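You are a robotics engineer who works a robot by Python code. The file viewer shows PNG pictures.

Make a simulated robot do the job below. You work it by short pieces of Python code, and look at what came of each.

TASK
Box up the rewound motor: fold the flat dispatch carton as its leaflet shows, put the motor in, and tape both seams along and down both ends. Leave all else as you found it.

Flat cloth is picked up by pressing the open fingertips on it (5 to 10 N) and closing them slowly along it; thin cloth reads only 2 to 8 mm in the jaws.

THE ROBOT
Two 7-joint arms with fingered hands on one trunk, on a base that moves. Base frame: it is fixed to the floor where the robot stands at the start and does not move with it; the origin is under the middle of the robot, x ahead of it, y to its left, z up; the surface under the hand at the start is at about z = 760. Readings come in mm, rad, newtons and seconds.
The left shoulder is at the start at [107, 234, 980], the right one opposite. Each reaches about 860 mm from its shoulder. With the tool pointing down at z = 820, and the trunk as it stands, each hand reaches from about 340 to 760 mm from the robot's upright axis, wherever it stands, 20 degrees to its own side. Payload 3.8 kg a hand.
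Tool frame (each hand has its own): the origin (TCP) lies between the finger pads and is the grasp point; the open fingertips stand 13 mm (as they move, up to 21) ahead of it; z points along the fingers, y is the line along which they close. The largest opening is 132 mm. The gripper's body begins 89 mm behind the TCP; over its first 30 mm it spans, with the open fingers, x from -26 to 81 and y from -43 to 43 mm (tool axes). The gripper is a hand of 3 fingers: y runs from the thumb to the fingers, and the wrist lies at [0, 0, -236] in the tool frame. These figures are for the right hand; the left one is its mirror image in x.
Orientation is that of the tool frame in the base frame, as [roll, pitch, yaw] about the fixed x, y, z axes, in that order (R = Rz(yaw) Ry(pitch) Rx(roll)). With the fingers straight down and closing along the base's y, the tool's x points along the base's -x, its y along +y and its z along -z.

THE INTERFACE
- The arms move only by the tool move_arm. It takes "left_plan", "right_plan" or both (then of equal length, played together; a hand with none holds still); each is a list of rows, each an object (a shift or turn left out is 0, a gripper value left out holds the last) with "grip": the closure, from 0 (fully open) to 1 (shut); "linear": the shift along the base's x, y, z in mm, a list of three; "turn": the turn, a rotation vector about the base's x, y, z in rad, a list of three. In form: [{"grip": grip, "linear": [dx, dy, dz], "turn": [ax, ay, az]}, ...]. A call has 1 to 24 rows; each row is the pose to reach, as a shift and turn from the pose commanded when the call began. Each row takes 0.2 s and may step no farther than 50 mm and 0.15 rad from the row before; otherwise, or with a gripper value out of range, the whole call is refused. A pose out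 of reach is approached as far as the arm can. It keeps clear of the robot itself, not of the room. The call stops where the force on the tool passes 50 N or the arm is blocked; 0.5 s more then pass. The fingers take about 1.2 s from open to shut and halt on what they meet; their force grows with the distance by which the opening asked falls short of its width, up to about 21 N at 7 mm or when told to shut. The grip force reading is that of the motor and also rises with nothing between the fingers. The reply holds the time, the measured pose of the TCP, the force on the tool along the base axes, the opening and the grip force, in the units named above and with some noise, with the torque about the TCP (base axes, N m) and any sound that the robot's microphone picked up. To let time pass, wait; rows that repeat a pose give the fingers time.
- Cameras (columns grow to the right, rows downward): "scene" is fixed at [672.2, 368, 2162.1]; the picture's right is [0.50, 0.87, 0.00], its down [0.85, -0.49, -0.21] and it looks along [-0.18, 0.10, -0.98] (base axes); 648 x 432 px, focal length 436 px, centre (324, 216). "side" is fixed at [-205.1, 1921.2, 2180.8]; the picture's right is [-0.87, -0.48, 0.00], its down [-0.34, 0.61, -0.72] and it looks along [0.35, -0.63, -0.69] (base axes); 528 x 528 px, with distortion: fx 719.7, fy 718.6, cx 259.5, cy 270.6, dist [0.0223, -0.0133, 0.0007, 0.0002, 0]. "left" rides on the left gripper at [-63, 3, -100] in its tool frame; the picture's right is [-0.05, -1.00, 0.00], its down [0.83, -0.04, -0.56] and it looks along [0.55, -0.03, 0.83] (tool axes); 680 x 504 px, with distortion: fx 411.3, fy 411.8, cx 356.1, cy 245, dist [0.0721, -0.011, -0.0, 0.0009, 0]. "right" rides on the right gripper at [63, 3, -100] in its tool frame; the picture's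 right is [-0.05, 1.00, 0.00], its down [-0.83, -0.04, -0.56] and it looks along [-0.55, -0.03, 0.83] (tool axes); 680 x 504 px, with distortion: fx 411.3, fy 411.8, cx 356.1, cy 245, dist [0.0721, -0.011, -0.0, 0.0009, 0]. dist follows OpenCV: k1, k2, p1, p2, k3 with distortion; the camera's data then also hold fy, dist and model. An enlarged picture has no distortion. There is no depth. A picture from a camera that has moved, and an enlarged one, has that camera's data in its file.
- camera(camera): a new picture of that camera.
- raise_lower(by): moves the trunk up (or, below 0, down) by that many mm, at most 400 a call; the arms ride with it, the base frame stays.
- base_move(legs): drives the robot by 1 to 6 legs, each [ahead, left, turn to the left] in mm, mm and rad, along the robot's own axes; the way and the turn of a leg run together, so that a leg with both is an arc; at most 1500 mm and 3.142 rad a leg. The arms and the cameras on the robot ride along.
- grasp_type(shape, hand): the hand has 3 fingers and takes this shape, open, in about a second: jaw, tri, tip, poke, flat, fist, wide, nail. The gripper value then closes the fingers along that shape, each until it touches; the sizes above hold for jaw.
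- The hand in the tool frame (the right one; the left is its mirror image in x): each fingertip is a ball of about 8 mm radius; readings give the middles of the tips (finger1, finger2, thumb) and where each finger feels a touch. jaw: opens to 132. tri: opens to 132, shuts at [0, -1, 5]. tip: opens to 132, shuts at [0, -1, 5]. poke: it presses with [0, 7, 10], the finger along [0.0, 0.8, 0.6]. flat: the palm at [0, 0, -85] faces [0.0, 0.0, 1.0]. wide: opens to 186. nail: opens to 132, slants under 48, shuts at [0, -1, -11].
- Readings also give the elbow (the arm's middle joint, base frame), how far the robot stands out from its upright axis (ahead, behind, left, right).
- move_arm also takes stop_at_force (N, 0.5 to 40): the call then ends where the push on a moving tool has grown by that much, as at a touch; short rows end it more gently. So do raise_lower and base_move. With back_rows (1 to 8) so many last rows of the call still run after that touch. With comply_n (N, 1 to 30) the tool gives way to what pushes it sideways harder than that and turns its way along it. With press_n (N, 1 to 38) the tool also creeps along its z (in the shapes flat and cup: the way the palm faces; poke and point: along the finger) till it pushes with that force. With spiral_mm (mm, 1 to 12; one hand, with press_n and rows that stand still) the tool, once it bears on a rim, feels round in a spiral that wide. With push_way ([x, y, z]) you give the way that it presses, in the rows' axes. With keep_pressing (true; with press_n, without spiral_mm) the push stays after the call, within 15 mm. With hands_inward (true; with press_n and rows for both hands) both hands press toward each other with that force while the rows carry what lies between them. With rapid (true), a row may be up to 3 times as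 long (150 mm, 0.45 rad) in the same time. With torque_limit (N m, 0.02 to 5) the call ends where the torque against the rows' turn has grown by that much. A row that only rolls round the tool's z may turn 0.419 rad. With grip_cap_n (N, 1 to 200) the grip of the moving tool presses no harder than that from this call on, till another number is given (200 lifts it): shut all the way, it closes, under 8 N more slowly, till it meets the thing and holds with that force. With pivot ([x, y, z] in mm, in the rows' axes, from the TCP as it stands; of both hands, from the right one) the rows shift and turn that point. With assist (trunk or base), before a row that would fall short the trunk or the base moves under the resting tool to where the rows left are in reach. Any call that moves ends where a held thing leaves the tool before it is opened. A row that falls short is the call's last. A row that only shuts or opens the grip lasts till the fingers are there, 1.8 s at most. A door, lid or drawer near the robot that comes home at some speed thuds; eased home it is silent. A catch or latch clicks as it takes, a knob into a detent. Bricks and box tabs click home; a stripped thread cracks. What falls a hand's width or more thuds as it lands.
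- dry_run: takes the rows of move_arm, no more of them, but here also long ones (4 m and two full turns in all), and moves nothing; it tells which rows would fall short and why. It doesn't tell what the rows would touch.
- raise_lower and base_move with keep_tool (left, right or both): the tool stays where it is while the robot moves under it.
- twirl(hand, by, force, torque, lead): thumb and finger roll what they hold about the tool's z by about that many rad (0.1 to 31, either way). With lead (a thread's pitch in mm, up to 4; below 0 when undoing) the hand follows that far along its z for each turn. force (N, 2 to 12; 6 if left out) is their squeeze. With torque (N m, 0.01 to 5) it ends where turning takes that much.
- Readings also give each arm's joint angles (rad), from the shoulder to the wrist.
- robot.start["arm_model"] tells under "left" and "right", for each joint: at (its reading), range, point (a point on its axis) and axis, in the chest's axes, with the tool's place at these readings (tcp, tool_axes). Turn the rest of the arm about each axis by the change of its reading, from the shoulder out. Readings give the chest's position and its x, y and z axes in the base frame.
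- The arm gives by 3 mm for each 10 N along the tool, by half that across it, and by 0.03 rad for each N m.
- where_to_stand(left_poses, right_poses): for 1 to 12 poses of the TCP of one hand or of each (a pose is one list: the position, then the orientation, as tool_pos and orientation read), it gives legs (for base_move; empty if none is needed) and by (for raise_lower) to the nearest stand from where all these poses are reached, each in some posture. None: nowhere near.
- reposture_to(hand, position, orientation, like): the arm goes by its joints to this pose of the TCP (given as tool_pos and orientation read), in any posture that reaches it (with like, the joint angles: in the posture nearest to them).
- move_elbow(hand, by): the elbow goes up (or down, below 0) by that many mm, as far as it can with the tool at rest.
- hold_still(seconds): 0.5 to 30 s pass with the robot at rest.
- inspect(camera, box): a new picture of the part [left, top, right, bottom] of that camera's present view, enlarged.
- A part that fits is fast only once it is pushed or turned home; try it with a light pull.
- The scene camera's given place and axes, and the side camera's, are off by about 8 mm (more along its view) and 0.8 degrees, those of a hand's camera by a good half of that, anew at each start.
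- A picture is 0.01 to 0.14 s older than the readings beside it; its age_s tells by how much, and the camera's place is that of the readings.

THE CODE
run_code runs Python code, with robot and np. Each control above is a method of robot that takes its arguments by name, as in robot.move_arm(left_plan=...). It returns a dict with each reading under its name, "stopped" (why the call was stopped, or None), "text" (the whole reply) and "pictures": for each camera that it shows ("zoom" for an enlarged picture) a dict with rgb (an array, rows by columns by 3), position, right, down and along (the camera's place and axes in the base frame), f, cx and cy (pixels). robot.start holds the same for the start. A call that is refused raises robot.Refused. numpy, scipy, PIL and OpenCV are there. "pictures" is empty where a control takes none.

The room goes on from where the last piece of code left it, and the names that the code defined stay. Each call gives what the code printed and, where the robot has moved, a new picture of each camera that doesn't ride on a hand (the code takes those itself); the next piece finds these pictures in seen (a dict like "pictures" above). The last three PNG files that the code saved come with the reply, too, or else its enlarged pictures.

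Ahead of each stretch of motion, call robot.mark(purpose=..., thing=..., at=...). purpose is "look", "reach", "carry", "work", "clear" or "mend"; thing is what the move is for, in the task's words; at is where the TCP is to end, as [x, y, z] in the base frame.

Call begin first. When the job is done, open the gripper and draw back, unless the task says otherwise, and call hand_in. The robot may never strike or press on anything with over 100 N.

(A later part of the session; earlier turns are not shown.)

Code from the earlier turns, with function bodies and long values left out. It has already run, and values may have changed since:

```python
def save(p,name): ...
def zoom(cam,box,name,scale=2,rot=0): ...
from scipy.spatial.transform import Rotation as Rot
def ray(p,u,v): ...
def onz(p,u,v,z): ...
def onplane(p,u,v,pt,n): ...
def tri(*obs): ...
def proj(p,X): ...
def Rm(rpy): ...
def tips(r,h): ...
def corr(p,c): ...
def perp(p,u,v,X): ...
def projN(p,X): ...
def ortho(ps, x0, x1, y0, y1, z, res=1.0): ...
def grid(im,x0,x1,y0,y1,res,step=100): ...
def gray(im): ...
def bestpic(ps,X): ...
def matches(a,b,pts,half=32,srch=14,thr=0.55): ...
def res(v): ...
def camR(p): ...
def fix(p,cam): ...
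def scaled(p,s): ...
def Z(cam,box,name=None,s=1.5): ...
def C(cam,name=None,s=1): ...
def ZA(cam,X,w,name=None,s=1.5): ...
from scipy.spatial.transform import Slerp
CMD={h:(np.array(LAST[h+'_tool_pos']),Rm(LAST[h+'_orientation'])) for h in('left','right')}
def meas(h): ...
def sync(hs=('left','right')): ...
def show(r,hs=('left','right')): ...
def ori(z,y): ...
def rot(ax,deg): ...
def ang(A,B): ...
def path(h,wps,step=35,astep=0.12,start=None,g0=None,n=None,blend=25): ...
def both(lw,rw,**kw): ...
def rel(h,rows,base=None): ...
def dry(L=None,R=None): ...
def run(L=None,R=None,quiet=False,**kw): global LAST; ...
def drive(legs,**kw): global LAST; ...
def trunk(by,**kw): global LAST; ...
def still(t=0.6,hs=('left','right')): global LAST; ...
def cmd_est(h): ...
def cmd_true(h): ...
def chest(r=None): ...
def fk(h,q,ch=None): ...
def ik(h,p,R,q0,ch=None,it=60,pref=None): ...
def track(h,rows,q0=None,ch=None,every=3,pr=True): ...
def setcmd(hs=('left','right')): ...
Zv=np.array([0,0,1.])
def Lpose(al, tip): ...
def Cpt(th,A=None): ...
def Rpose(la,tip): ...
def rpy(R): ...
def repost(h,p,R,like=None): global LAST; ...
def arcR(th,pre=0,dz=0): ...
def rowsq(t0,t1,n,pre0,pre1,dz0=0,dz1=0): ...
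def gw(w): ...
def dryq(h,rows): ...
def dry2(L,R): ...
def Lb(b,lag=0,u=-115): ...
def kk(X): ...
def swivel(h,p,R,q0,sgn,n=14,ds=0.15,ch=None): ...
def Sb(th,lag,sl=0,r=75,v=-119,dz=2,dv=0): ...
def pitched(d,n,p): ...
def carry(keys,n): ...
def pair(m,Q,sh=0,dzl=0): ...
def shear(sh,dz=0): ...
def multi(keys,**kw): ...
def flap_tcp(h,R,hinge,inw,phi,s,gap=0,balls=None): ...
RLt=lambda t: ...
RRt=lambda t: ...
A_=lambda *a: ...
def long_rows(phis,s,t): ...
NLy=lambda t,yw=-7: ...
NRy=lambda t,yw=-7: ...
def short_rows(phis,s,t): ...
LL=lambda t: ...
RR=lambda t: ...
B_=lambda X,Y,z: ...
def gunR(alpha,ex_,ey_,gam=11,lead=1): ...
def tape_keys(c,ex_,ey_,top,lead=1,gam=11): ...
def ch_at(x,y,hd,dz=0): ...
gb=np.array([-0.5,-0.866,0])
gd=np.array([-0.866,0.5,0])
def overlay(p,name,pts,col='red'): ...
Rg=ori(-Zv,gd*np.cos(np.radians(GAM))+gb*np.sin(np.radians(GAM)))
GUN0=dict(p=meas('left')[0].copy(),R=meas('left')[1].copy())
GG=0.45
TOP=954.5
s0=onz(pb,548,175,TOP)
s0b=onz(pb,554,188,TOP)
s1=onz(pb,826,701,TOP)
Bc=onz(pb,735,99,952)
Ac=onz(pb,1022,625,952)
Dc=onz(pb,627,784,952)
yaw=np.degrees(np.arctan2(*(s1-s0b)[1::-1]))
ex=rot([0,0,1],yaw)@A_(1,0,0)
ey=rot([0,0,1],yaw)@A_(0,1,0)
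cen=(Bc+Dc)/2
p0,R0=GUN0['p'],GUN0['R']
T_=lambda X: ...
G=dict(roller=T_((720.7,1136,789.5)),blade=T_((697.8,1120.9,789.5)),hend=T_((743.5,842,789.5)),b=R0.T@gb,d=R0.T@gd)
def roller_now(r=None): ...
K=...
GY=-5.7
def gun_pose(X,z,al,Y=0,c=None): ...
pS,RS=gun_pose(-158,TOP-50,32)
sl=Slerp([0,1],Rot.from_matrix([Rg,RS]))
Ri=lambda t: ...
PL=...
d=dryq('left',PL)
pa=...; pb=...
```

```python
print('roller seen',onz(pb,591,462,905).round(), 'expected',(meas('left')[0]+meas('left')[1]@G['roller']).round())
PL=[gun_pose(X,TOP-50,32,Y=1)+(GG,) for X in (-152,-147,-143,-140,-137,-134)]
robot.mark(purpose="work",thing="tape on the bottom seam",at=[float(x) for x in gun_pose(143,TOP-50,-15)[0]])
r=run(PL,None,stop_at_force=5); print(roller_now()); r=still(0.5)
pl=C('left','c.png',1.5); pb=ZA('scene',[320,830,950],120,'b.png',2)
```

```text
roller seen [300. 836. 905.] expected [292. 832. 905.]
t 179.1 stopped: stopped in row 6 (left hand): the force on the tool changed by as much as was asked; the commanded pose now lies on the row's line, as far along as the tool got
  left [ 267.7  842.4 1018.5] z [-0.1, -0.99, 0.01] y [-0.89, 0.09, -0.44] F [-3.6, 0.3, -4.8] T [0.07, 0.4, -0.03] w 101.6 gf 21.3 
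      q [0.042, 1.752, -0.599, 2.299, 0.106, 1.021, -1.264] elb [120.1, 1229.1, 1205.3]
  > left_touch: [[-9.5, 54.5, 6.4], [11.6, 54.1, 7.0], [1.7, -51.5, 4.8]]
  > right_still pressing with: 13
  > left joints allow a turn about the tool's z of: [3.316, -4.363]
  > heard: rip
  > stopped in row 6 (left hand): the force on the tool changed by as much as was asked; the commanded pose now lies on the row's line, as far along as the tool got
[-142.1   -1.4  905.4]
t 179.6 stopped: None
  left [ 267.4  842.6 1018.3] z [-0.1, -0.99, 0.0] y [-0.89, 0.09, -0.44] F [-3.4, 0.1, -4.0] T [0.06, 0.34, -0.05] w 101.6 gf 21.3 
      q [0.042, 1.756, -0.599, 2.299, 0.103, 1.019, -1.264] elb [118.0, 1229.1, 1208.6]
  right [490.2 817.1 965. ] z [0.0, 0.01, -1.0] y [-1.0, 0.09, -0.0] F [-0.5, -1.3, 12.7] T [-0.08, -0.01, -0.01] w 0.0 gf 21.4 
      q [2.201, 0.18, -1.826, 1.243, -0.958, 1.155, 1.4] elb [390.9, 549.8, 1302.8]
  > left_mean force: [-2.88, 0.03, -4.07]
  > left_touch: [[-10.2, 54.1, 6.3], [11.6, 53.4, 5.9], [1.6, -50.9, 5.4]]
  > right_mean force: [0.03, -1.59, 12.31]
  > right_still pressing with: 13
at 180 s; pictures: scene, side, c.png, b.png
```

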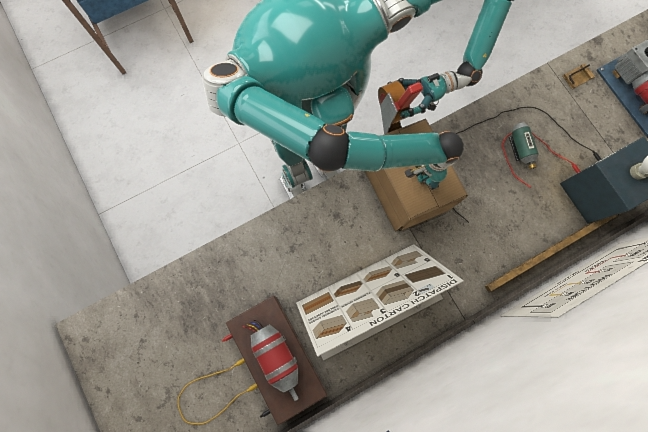

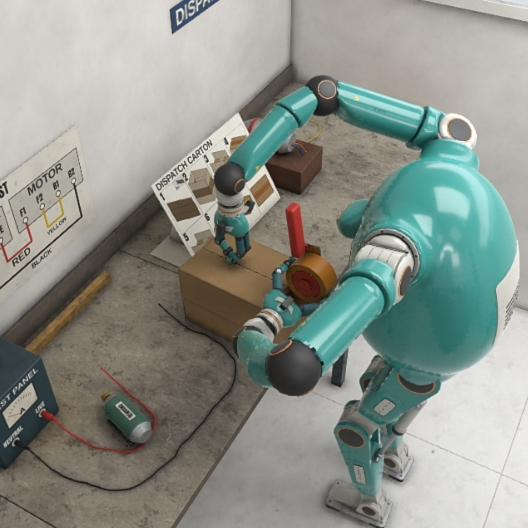

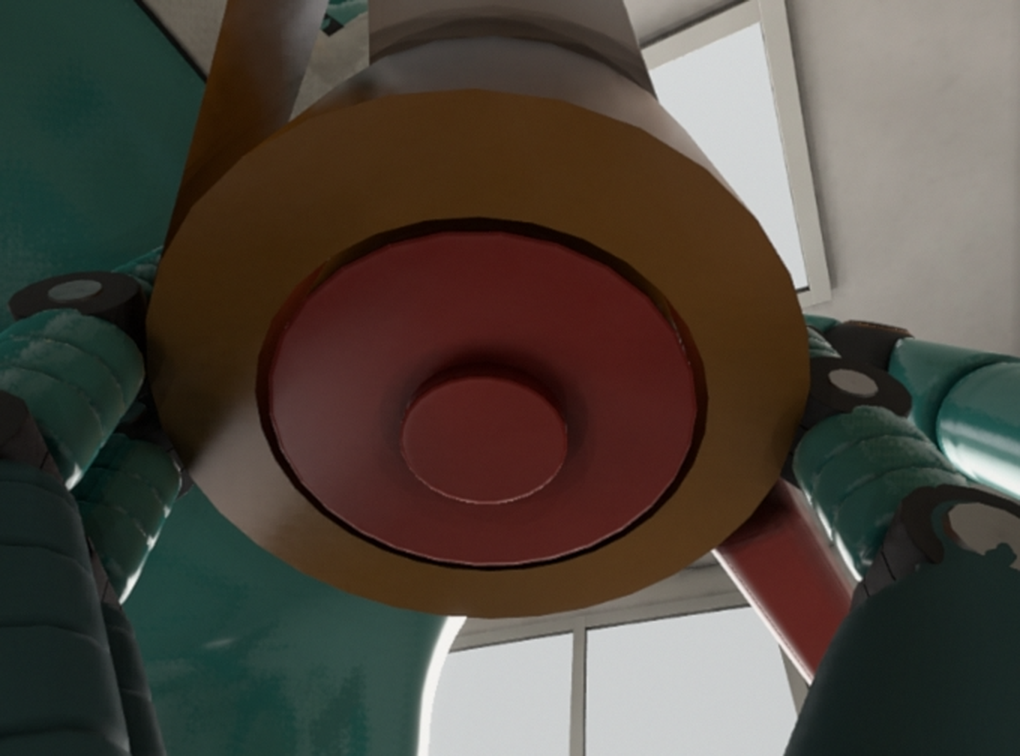

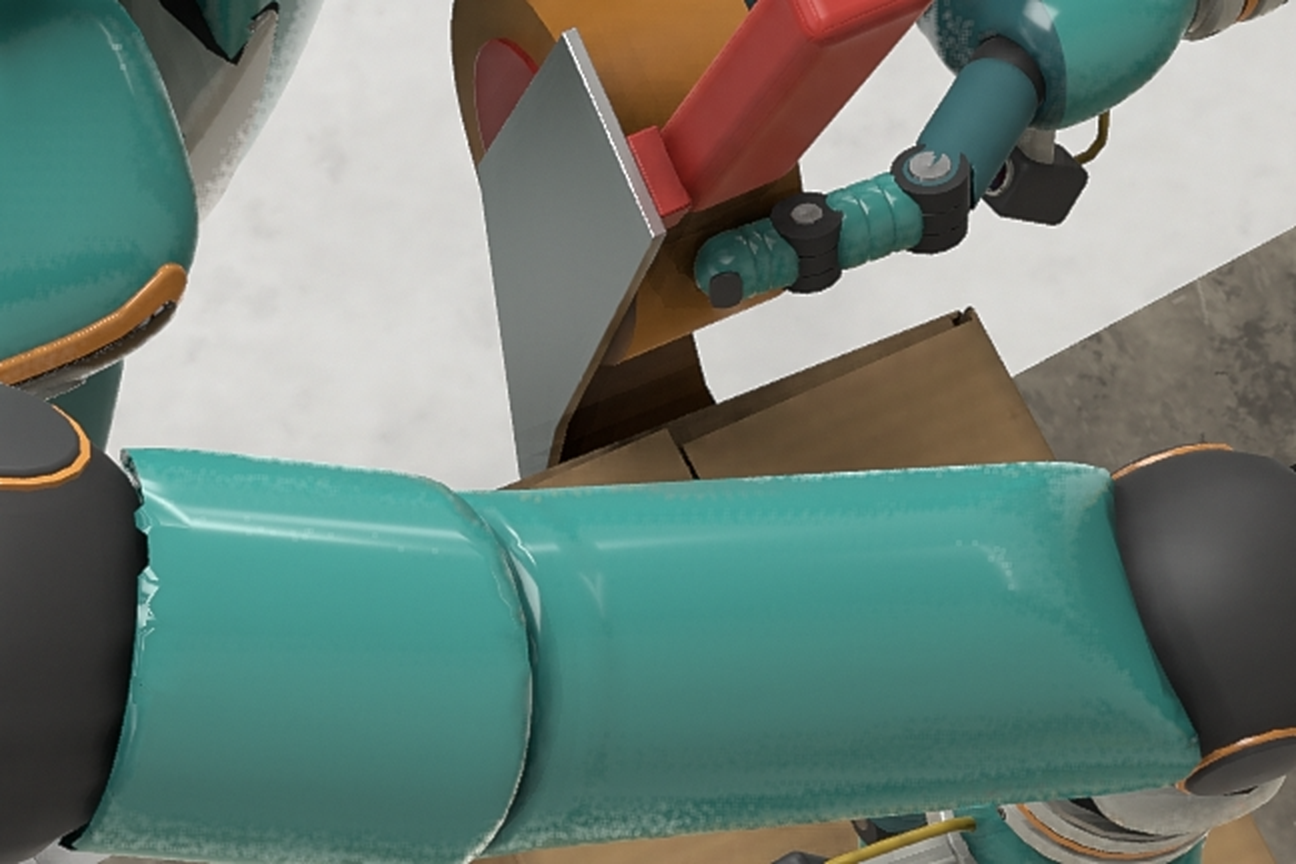

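```python
setcmd(('left',))
p,R=CMD['left']; X=p+R@G['roller']-cen; print('cmd roller',X@ex,X@ey,X[2], ang(R,gun_pose(0,0,32)[1]))
PL=[gun_pose(-133,TOP-dz,32,Y=1)+(GG,) for dz in (48,40,30,20,12,6)]
r=run(PL,None); print(roller_now()); show(r,('right',))
pl=C('left','c.png',1.5); pb=ZA('scene',[320,830,950],120,'b.png',2); pa=ZA('side',[320,830,940],130,'a.png',2)
```

```text
cmd roller -139.27081885888995 -0.06657126330877894 905.3031935997187 0.004441414963106628
t 181.0 stopped: None
  left [ 271.5  842.2 1061. ] z [-0.1, -0.99, -0.0] y [-0.9, 0.09, -0.43] F [-6.3, 1.4, -4.5] T [0.15, 0.76, -0.08] w 102.0 gf 21.3 
      q [0.031, 1.932, -0.536, 2.36, 0.279, 1.063, -1.319] elb [127.7, 1214.2, 1264.1]
  > left_touch: [[-9.0, 55.1, 5.7], [11.3, 55.1, 4.9], [1.0, -49.9, 4.6]]
  > right_still pressing with: 13
  > left joints allow a turn about the tool's z of: [1.571, -4.189]
  > heard: rip
[-139.    -0.4  947.5]
t 181.0 stopped: None
  right [490.3 816.3 964.5] z [0.01, 0.01, -1.0] y [-1.0, 0.09, -0.01] F [2.1, -3.3, 15.2] T [-0.09, -0.04, 0.0] w 0.0 gf 21.2 
      q [2.201, 0.18, -1.827, 1.241, -0.96, 1.154, 1.4] elb [390.9, 549.8, 1302.8]
  > left_touch: [[-9.0, 55.1, 5.7], [11.3, 55.1, 4.9], [1.0, -49.9, 4.6]]
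  > right_still pressing with: 13
  > left joints allow a turn about the tool's z of: [1.571, -4.189]
  > heard: rip
at 181 s; pictures: scene, side, c.png, b.png, a.png
```

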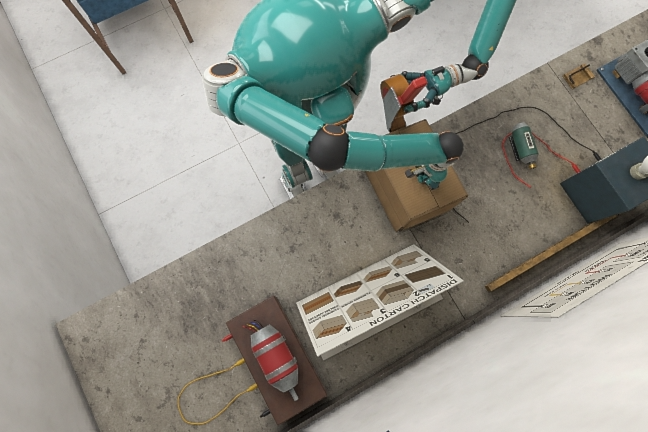

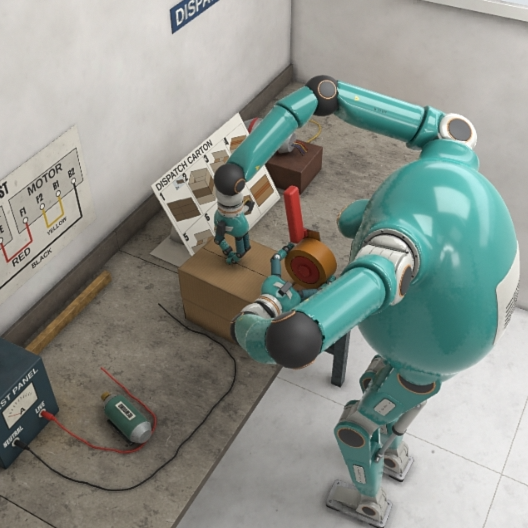

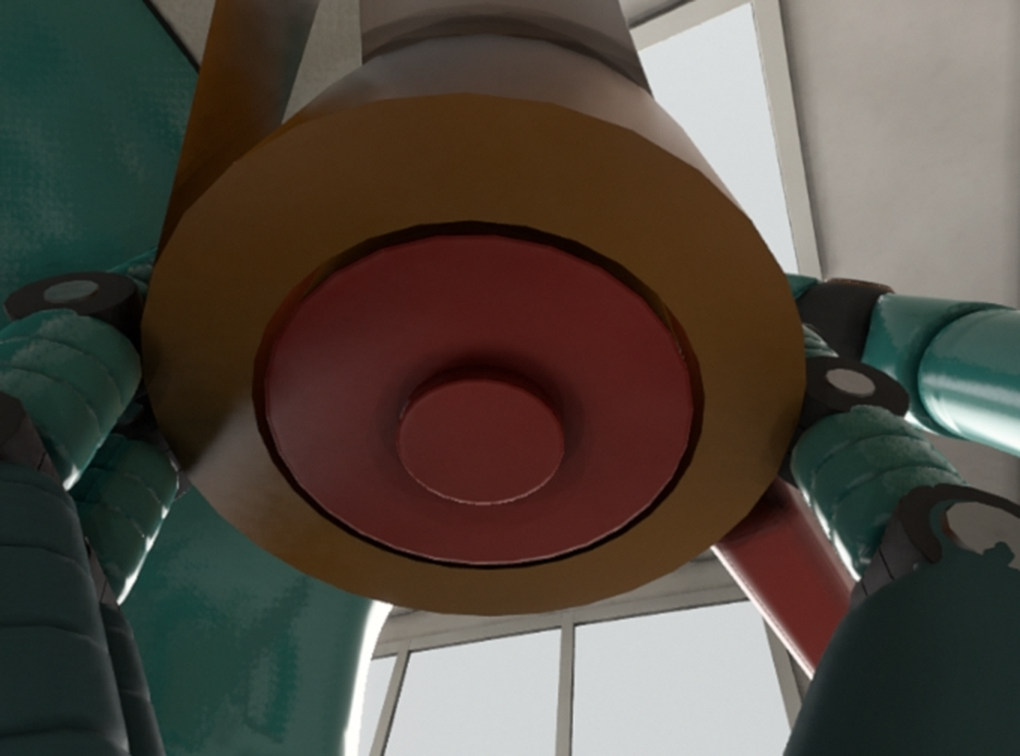

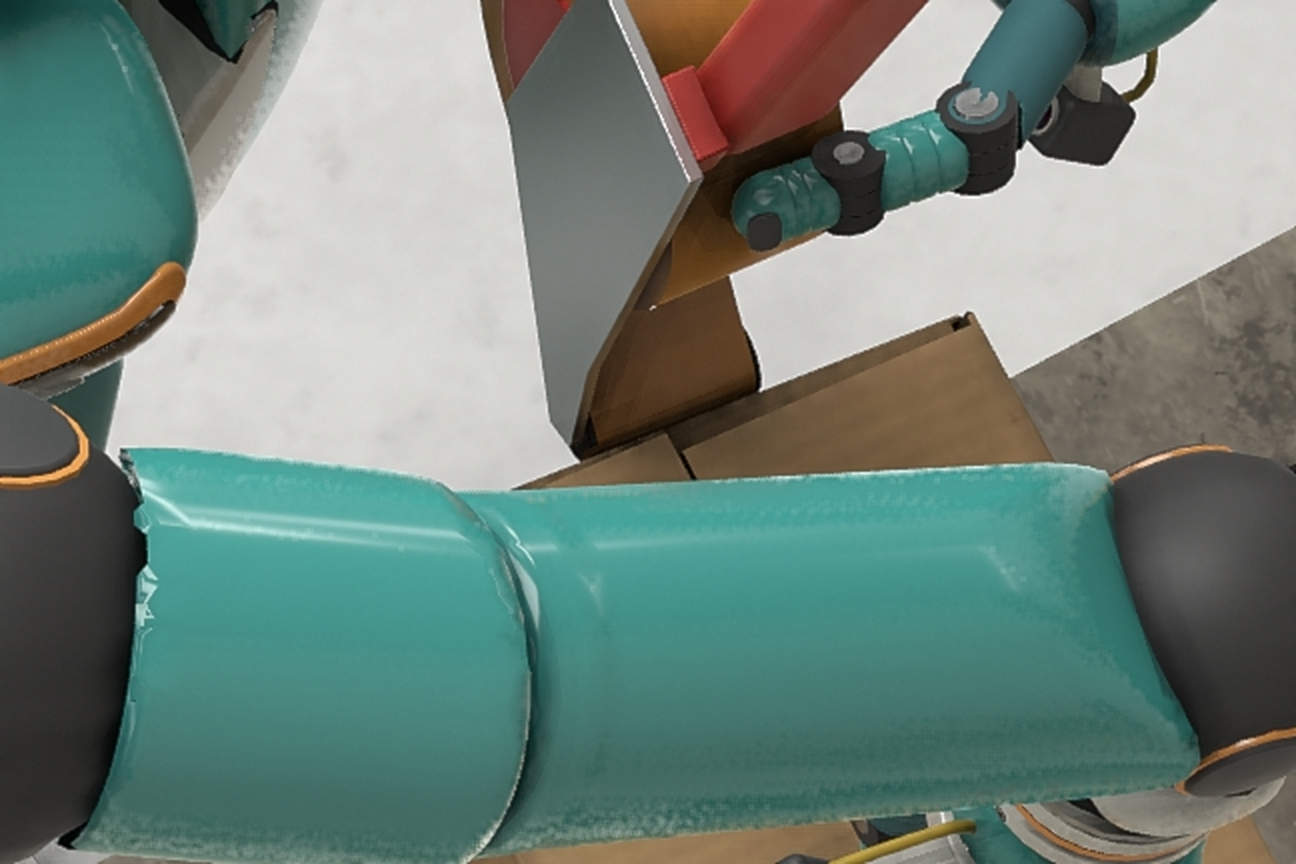

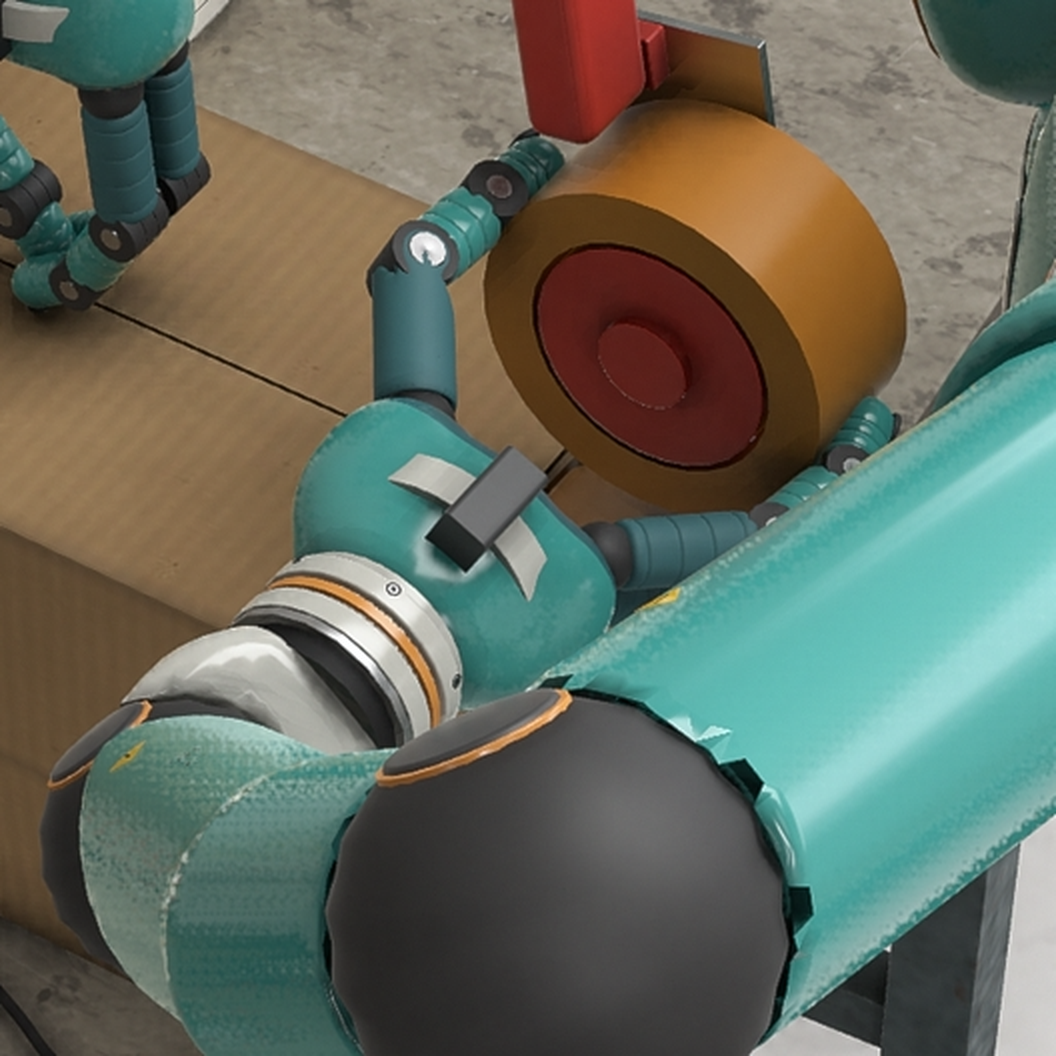

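```python
K=[(-135,TOP-1,32),(-134,TOP+3,32),(-131.5,TOP+6,32),(-127,TOP+7,32),(-118,TOP+7,33),(-106,TOP+7,33),(-93,TOP+7,33),(-80,TOP+7,33)]
PL=[gun_pose(*k,Y=1)+(GG,) for k in K]
print(dryq('left',PL))
r=run(PL,None); print(roller_now()); show(r,('right',))
pl=C('left','c.png',1.5); pb=ZA('scene',[350,830,950],120,'b.png',2); pa=ZA('side',[340,830,940],130,'a.png',2)
```

```text
every row is in reach
t 183.1 stopped: None
  left [ 325.8  840.7 1076.2] z [-0.1, -0.99, 0.0] y [-0.87, 0.09, -0.48] F [-1.4, -0.8, 3.4] T [-0.02, -0.22, 0.01] w 100.7 gf 21.2 
      q [0.197, 1.742, -0.469, 2.241, 0.154, 1.028, -1.051] elb [133.1, 1225.4, 1208.9]
  > left_touch: [[-10.1, 51.6, 5.8], [10.2, 54.0, 6.5], [1.5, -52.3, 4.8]]
  > right_still pressing with: 13
  > left joints allow a turn about the tool's z of: [3.491, -4.189]
  > heard: rip, rip
[-79.3   1.3 964.9]
t 183.1 stopped: None
  right [490.3 816.  964.5] z [0.0, 0.01, -1.0] y [-1.0, 0.1, -0.0] F [1.4, -0.2, 12.1] T [-0.08, -0.02, -0.04] w 0.0 gf 20.7 
      q [2.201, 0.183, -1.826, 1.244, -0.96, 1.154, 1.4] elb [392.1, 548.4, 1304.3]
  > left_touch: [[-10.1, 51.6, 5.8], [10.2, 54.0, 6.5], [1.5, -52.3, 4.8]]
  > right_still pressing with: 13
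  > left joints allow a turn about the tool's z of: [3.491, -4.189]
  > heard: rip, rip
at 183 s; pictures: scene, side, c.png, b.png, a.png
```

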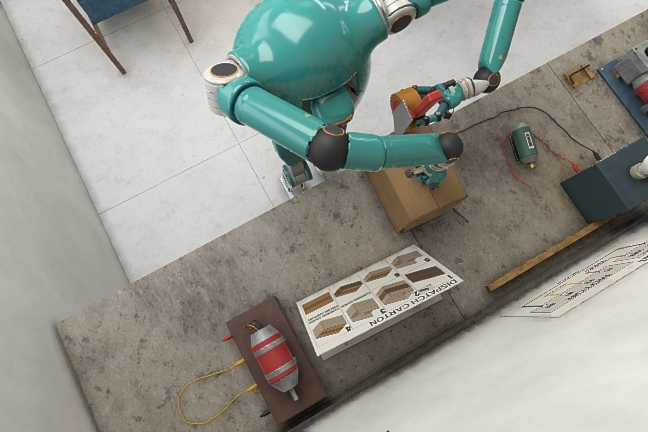

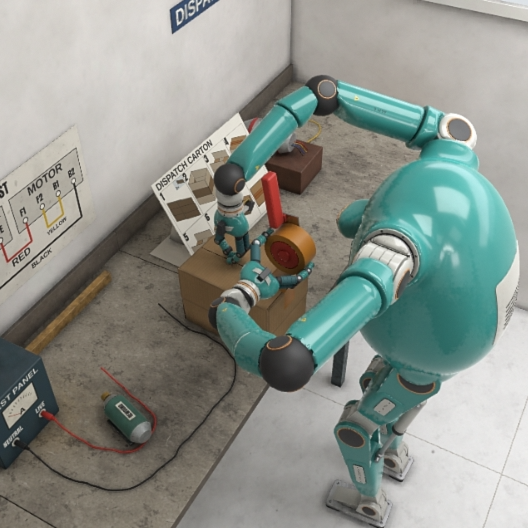

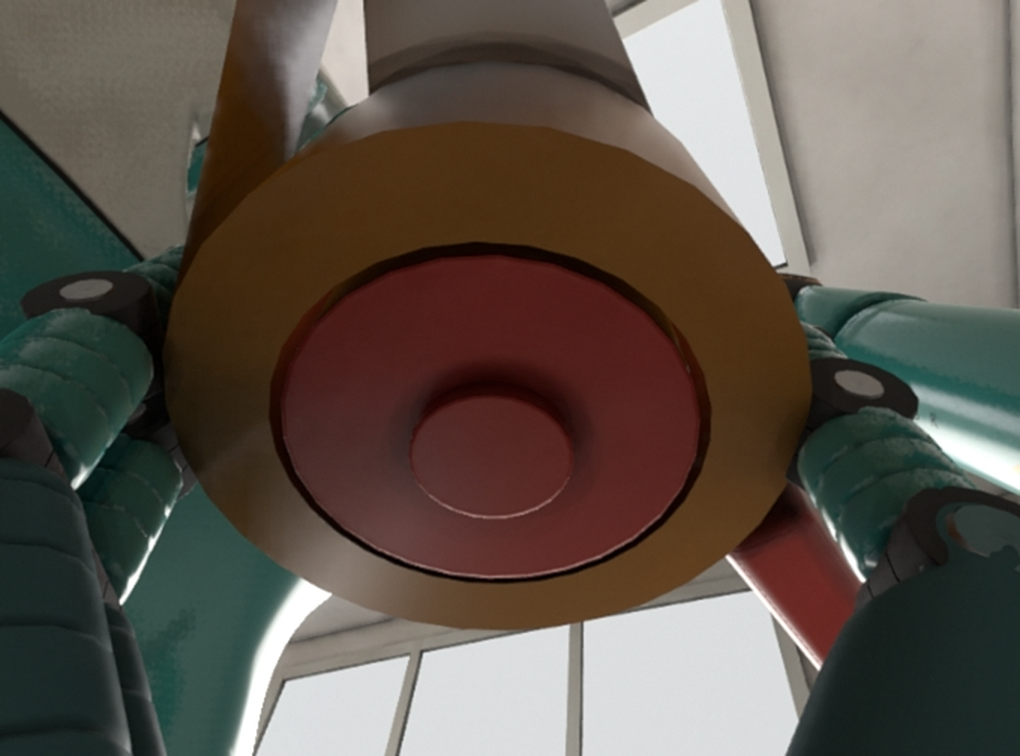

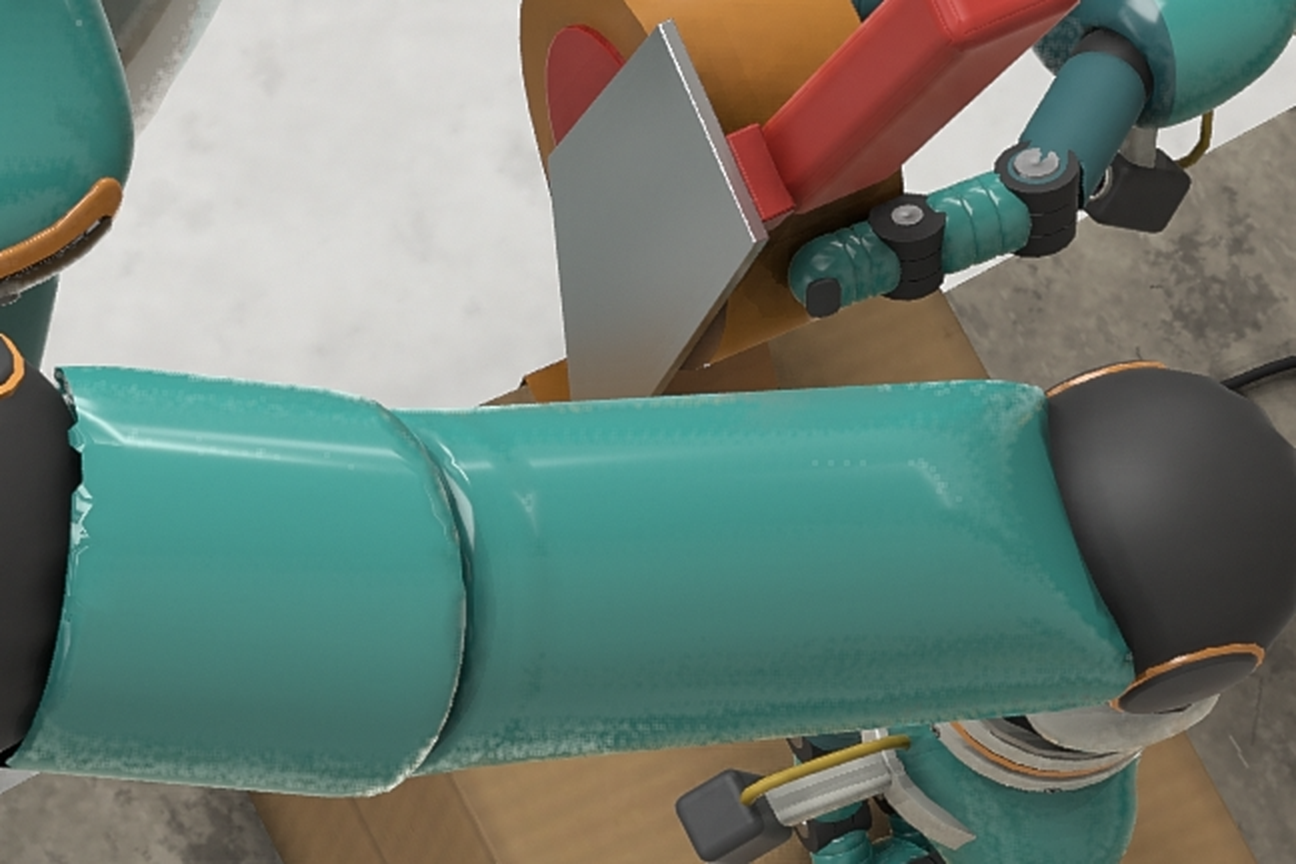

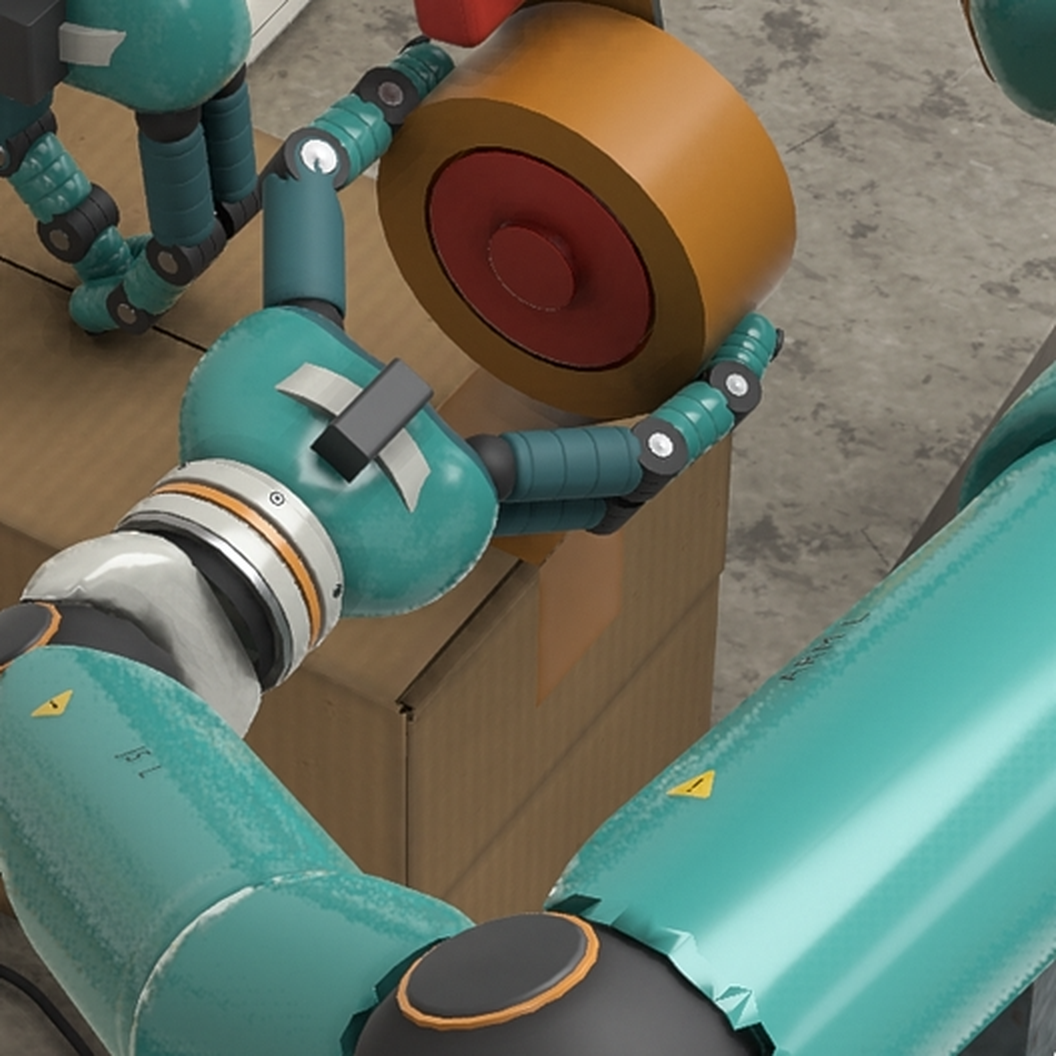

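```python
from scipy.optimize import least_squares
def gun_fit(pic,rim,hub,x0=None,pr_=True):
    "circle centres/normal in the tool frame from rim and hub edge pixels"
    p,R=meas('left')
    def res(x):
        c=p+R@x[:3]; n=R@np.array([x[3],x[4],-1]); n/=np.linalg.norm(n); o=[]
        for uv in rim: o.append(np.linalg.norm(onplane(pic,*uv,c,n)-c)-54)
        for uv in hub: o.append(np.linalg.norm(onplane(pic,*uv,c+n*HUBH,n)-c-n*HUBH)-HUBR)
        return o
    s=least_squares(res,[0,0,-19,0,0]); 
    if pr_: print('centre',s.x[:3].round(1),'tilt',np.degrees(s.x[3:]).round(1),'rms',np.sqrt(np.mean(s.fun**2)).round(2))
    return s.x
HUBH,HUBR=7,13.3
for nm,rim,hub in [('ref',[(157,345),(820,385),(480,90),(500,621),(260,155),(765,215),(240,530),(722,550)],[(410,437),(575,440),(493,377),(493,504)]),
                   ('now',[(167,360),(811,395),(480,122),(490,630),(280,168),(740,220),(250,545),(728,556)],[(413,455),(572,457),(492,395),(492,519)])]:
    print(nm); gun_fit(pl,rim,hub)
setcmd(('right',)); p=meas('right')[0]; print((p-cen)@ex,(p-cen)@ey)
B_=lambda X,Y,z: cen+ex*X+ey*Y+Zv*z
RR2=lambda t: rot(ex,t)@RR(0)
PR=[(B_(40,-3,969),RR2(0),1.),(B_(38,-10,977),RR2(5),1.),(B_(33,-32,981),RR2(13),1.),(B_(28,-54,981),RR2(21),1.),(B_(25,-62,975),RR2(26),1.),(B_(25,-62,969),RR2(26),1.)]
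print(dryq('right',PR))
robot.mark(purpose="work",thing="carton (hold it beside the seam)",at=[float(x) for x in PR[-1][0]])
r=run(None,PR,quiet=True)
p=CMD['right'][0]; r=run(None,[(p,RR2(26),1.)]*3,press_n=14,push_way=[0,0,-1],keep_pressing=True); show(r,('left',))
pb=ZA('scene',[445,810,950],190,'b.png',2); pr=C('right','d.png',1.5)
```

```text
ref
centre [ -1.6  -1.2 -17. ] tilt [-1.8 -0.7] rms 0.7
now
centre [  2.2  -1.1 -16.6] tilt [-1.8 -0.1] rms 0.68
39.89220492621143 -3.8251769715736494
every row is in reach
t 185.4 stopped: None
  right [469.  760.9 971.7] z [0.04, 0.44, -0.9] y [-1.0, 0.07, -0.01] F [-2.7, -0.3, 13.7] T [-0.17, 0.02, -0.04] w 0.0 gf 20.6 
      q [2.135, 0.654, -1.864, 1.864, -1.197, 0.581, 1.518] elb [404.7, 402.2, 1324.4]
  > left_mean force: [-0.08, -0.81, 3.53]
  > left_touch: [[-10.0, 52.1, 5.0], [9.5, 54.0, 5.9], [1.4, -52.4, 4.3]]
  > right_mean force: [-1.92, -0.55, 10.66]
  > right_still pressing with: 14
  > right_touch: [[11.6, -1.3, 6.7], -, -]
  > right joints allow a turn about the tool's z of: [3.142, -4.538]
t 185.4 stopped: None
  left [ 325.4  840.8 1075.8] z [-0.1, -1.0, 0.0] y [-0.87, 0.08, -0.48] F [0.3, -0.3, 3.4] T [-0.03, -0.3, -0.02] w 100.6 gf 21.1 
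      q [0.194, 1.744, -0.469, 2.241, 0.155, 1.025, -1.056] elb [130.5, 1227.2, 1213.8]
  > left_mean force: [-0.08, -0.81, 3.53]
  > left_touch: [[-10.0, 52.1, 5.0], [9.5, 54.0, 5.9], [1.4, -52.4, 4.3]]
  > right_mean force: [-1.92, -0.55, 10.66]
  > right_still pressing with: 14
  > right_touch: [[11.6, -1.3, 6.7], -, -]
  > right joints allow a turn about the tool's z of: [3.142, -4.538]
at 185 s; pictures: scene, side, b.png, d.png
```

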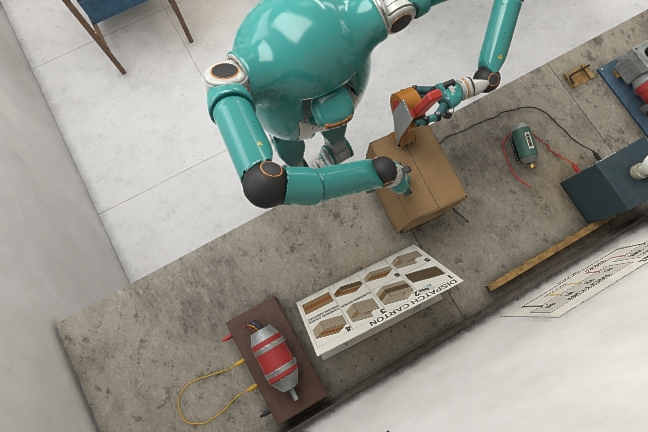

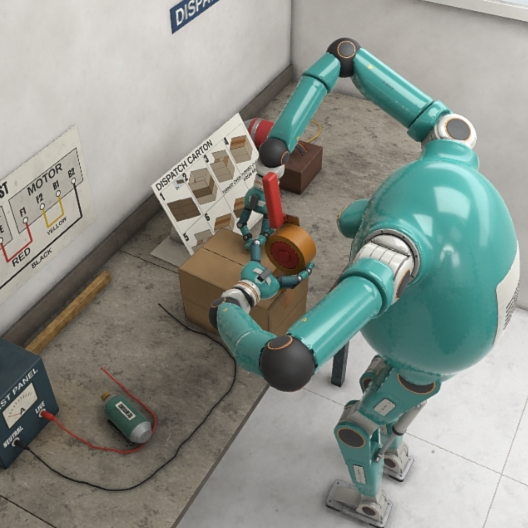

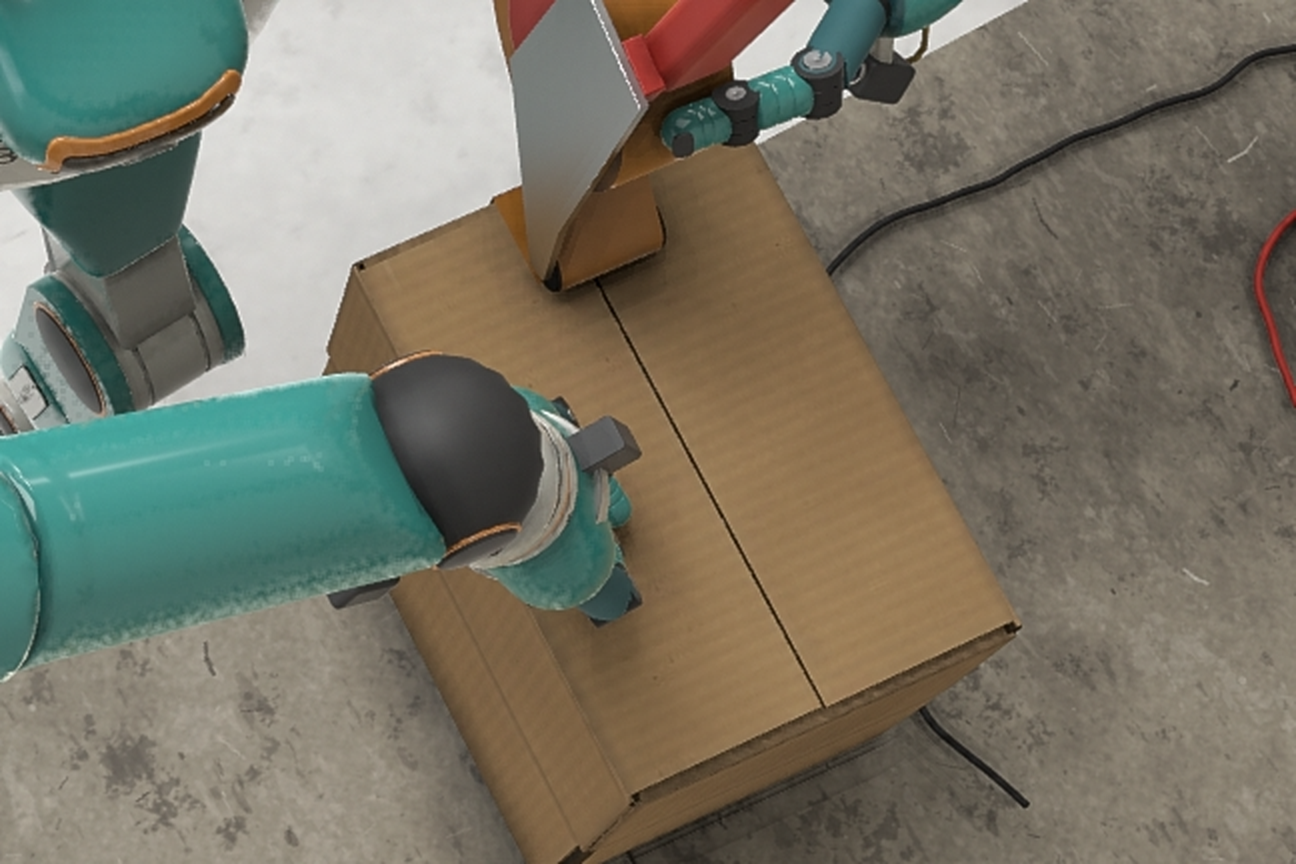

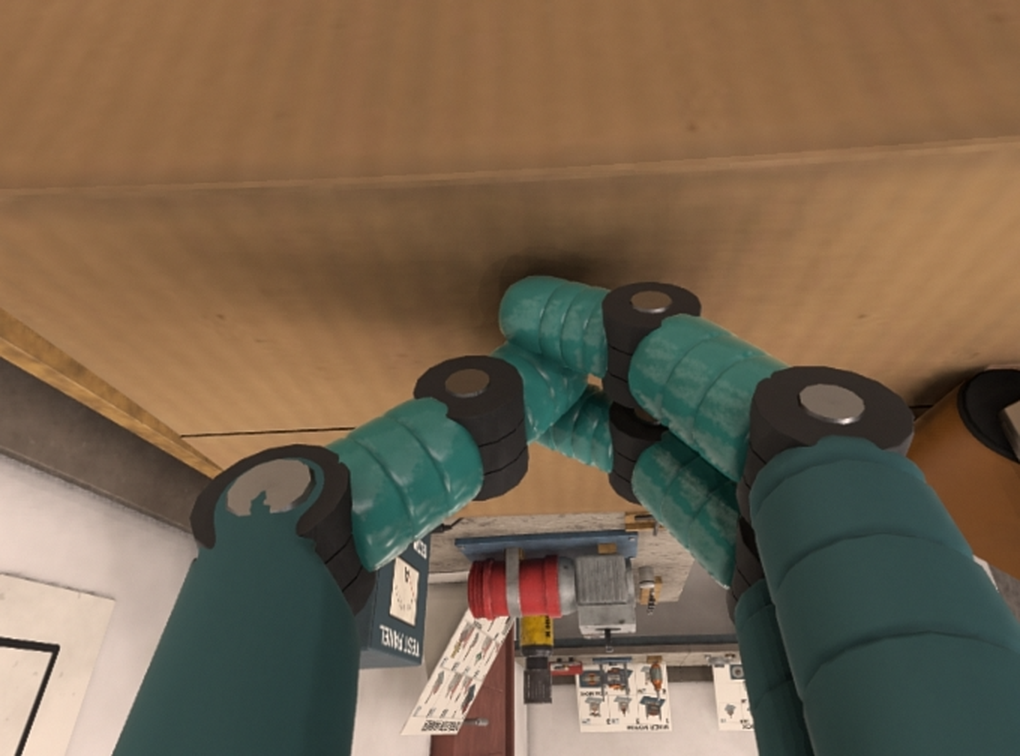

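```python
G['roller']=G['roller']+A_(3.8,0,0); G['blade']=G['blade']+A_(3.8,0,0)
bf=lambda X: np.array([(X-cen)@ex,(X-cen)@ey,X[2]]).round(1)
print('seam',bf(onz(pb,599,283,TOP)),bf(onz(pb,824,707,TOP)),'tape edge',bf(onz(pb,495,200,TOP)),bf(onz(pb,530,262,TOP)))
print('corners',bf(onz(pb,1020,627,952)),bf(onz(pb,631,800,952)),bf(onz(pb,355,265,952)))
p,R=CMD['left']; print('cmd',bf(p+R@G['roller']))
Xs=np.linspace(-80,116,15)[1:]
PL=[gun_pose(X,TOP+10.5,np.interp(X,[-80,116],[33,-6]),Y=np.interp(X,[-80,0],[1,-1]))+(GG,) for X in Xs]
print(dryq('left',PL))
robot.mark(purpose="work",thing="tape on the bottom seam",at=[float(x) for x in gun_pose(143,TOP-50,-15)[0]])
r=run(PL,None); print(roller_now()); show(r,('right',))
pl=C('left','c.png',1.5); pb=ZA('scene',[470,810,950],190,'b.png',2); pa=ZA('side',[470,830,940],190,'a.png',2)
```

```text
seam [-74.8  -2.6 954.5] [132.6  -2.4 954.5] tape edge [-127.7  -26.4  954.5] [-95.8 -25.5 954.5]
corners [136.2  90.5 952. ] [134.1 -93.7 952. ] [-126.7  -94.5  952. ]
cmd [-81.8   1.  964.9]
every row is in reach
t 188.6 stopped: None
  left [ 600.3  813.6 1078.2] z [-0.1, -0.99, -0.01] y [-0.98, 0.1, 0.19] F [0.1, -0.9, -3.8] T [0.05, 0.07, 0.02] w 100.6 gf 21.0 
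      q [1.14, 1.028, -0.922, 1.182, -0.194, 1.33, 0.112] elb [338.9, 1119.9, 1106.6]
  > left_touch: [[-9.6, 51.6, 5.7], [9.3, 54.6, 5.3], [1.4, -52.0, 5.4]]
  > right_still pressing with: 14
  > right_touch: [[12.0, -1.9, 6.7], -, -]
  > left joints allow a turn about the tool's z of: [3.491, -3.316]
  > heard: rip, rip
[115.7  -1.5 966.2]
t 188.6 stopped: None
  right [469.5 760.6 971.7] z [0.04, 0.44, -0.9] y [-1.0, 0.07, -0.01] F [-3.5, -0.2, 14.1] T [-0.13, 0.04, -0.05] w 0.0 gf 20.7 
      q [2.138, 0.654, -1.866, 1.866, -1.197, 0.581, 1.518] elb [404.9, 399.7, 1324.5]
  > left_touch: [[-9.6, 51.6, 5.7], [9.3, 54.6, 5.3], [1.4, -52.0, 5.4]]
  > right_still pressing with: 14
  > right_touch: [[12.0, -1.9, 6.7], -, -]
  > left joints allow a turn about the tool's z of: [3.491, -3.316]
  > heard: rip, rip
at 189 s; pictures: scene, side, c.png, b.png, a.png
```

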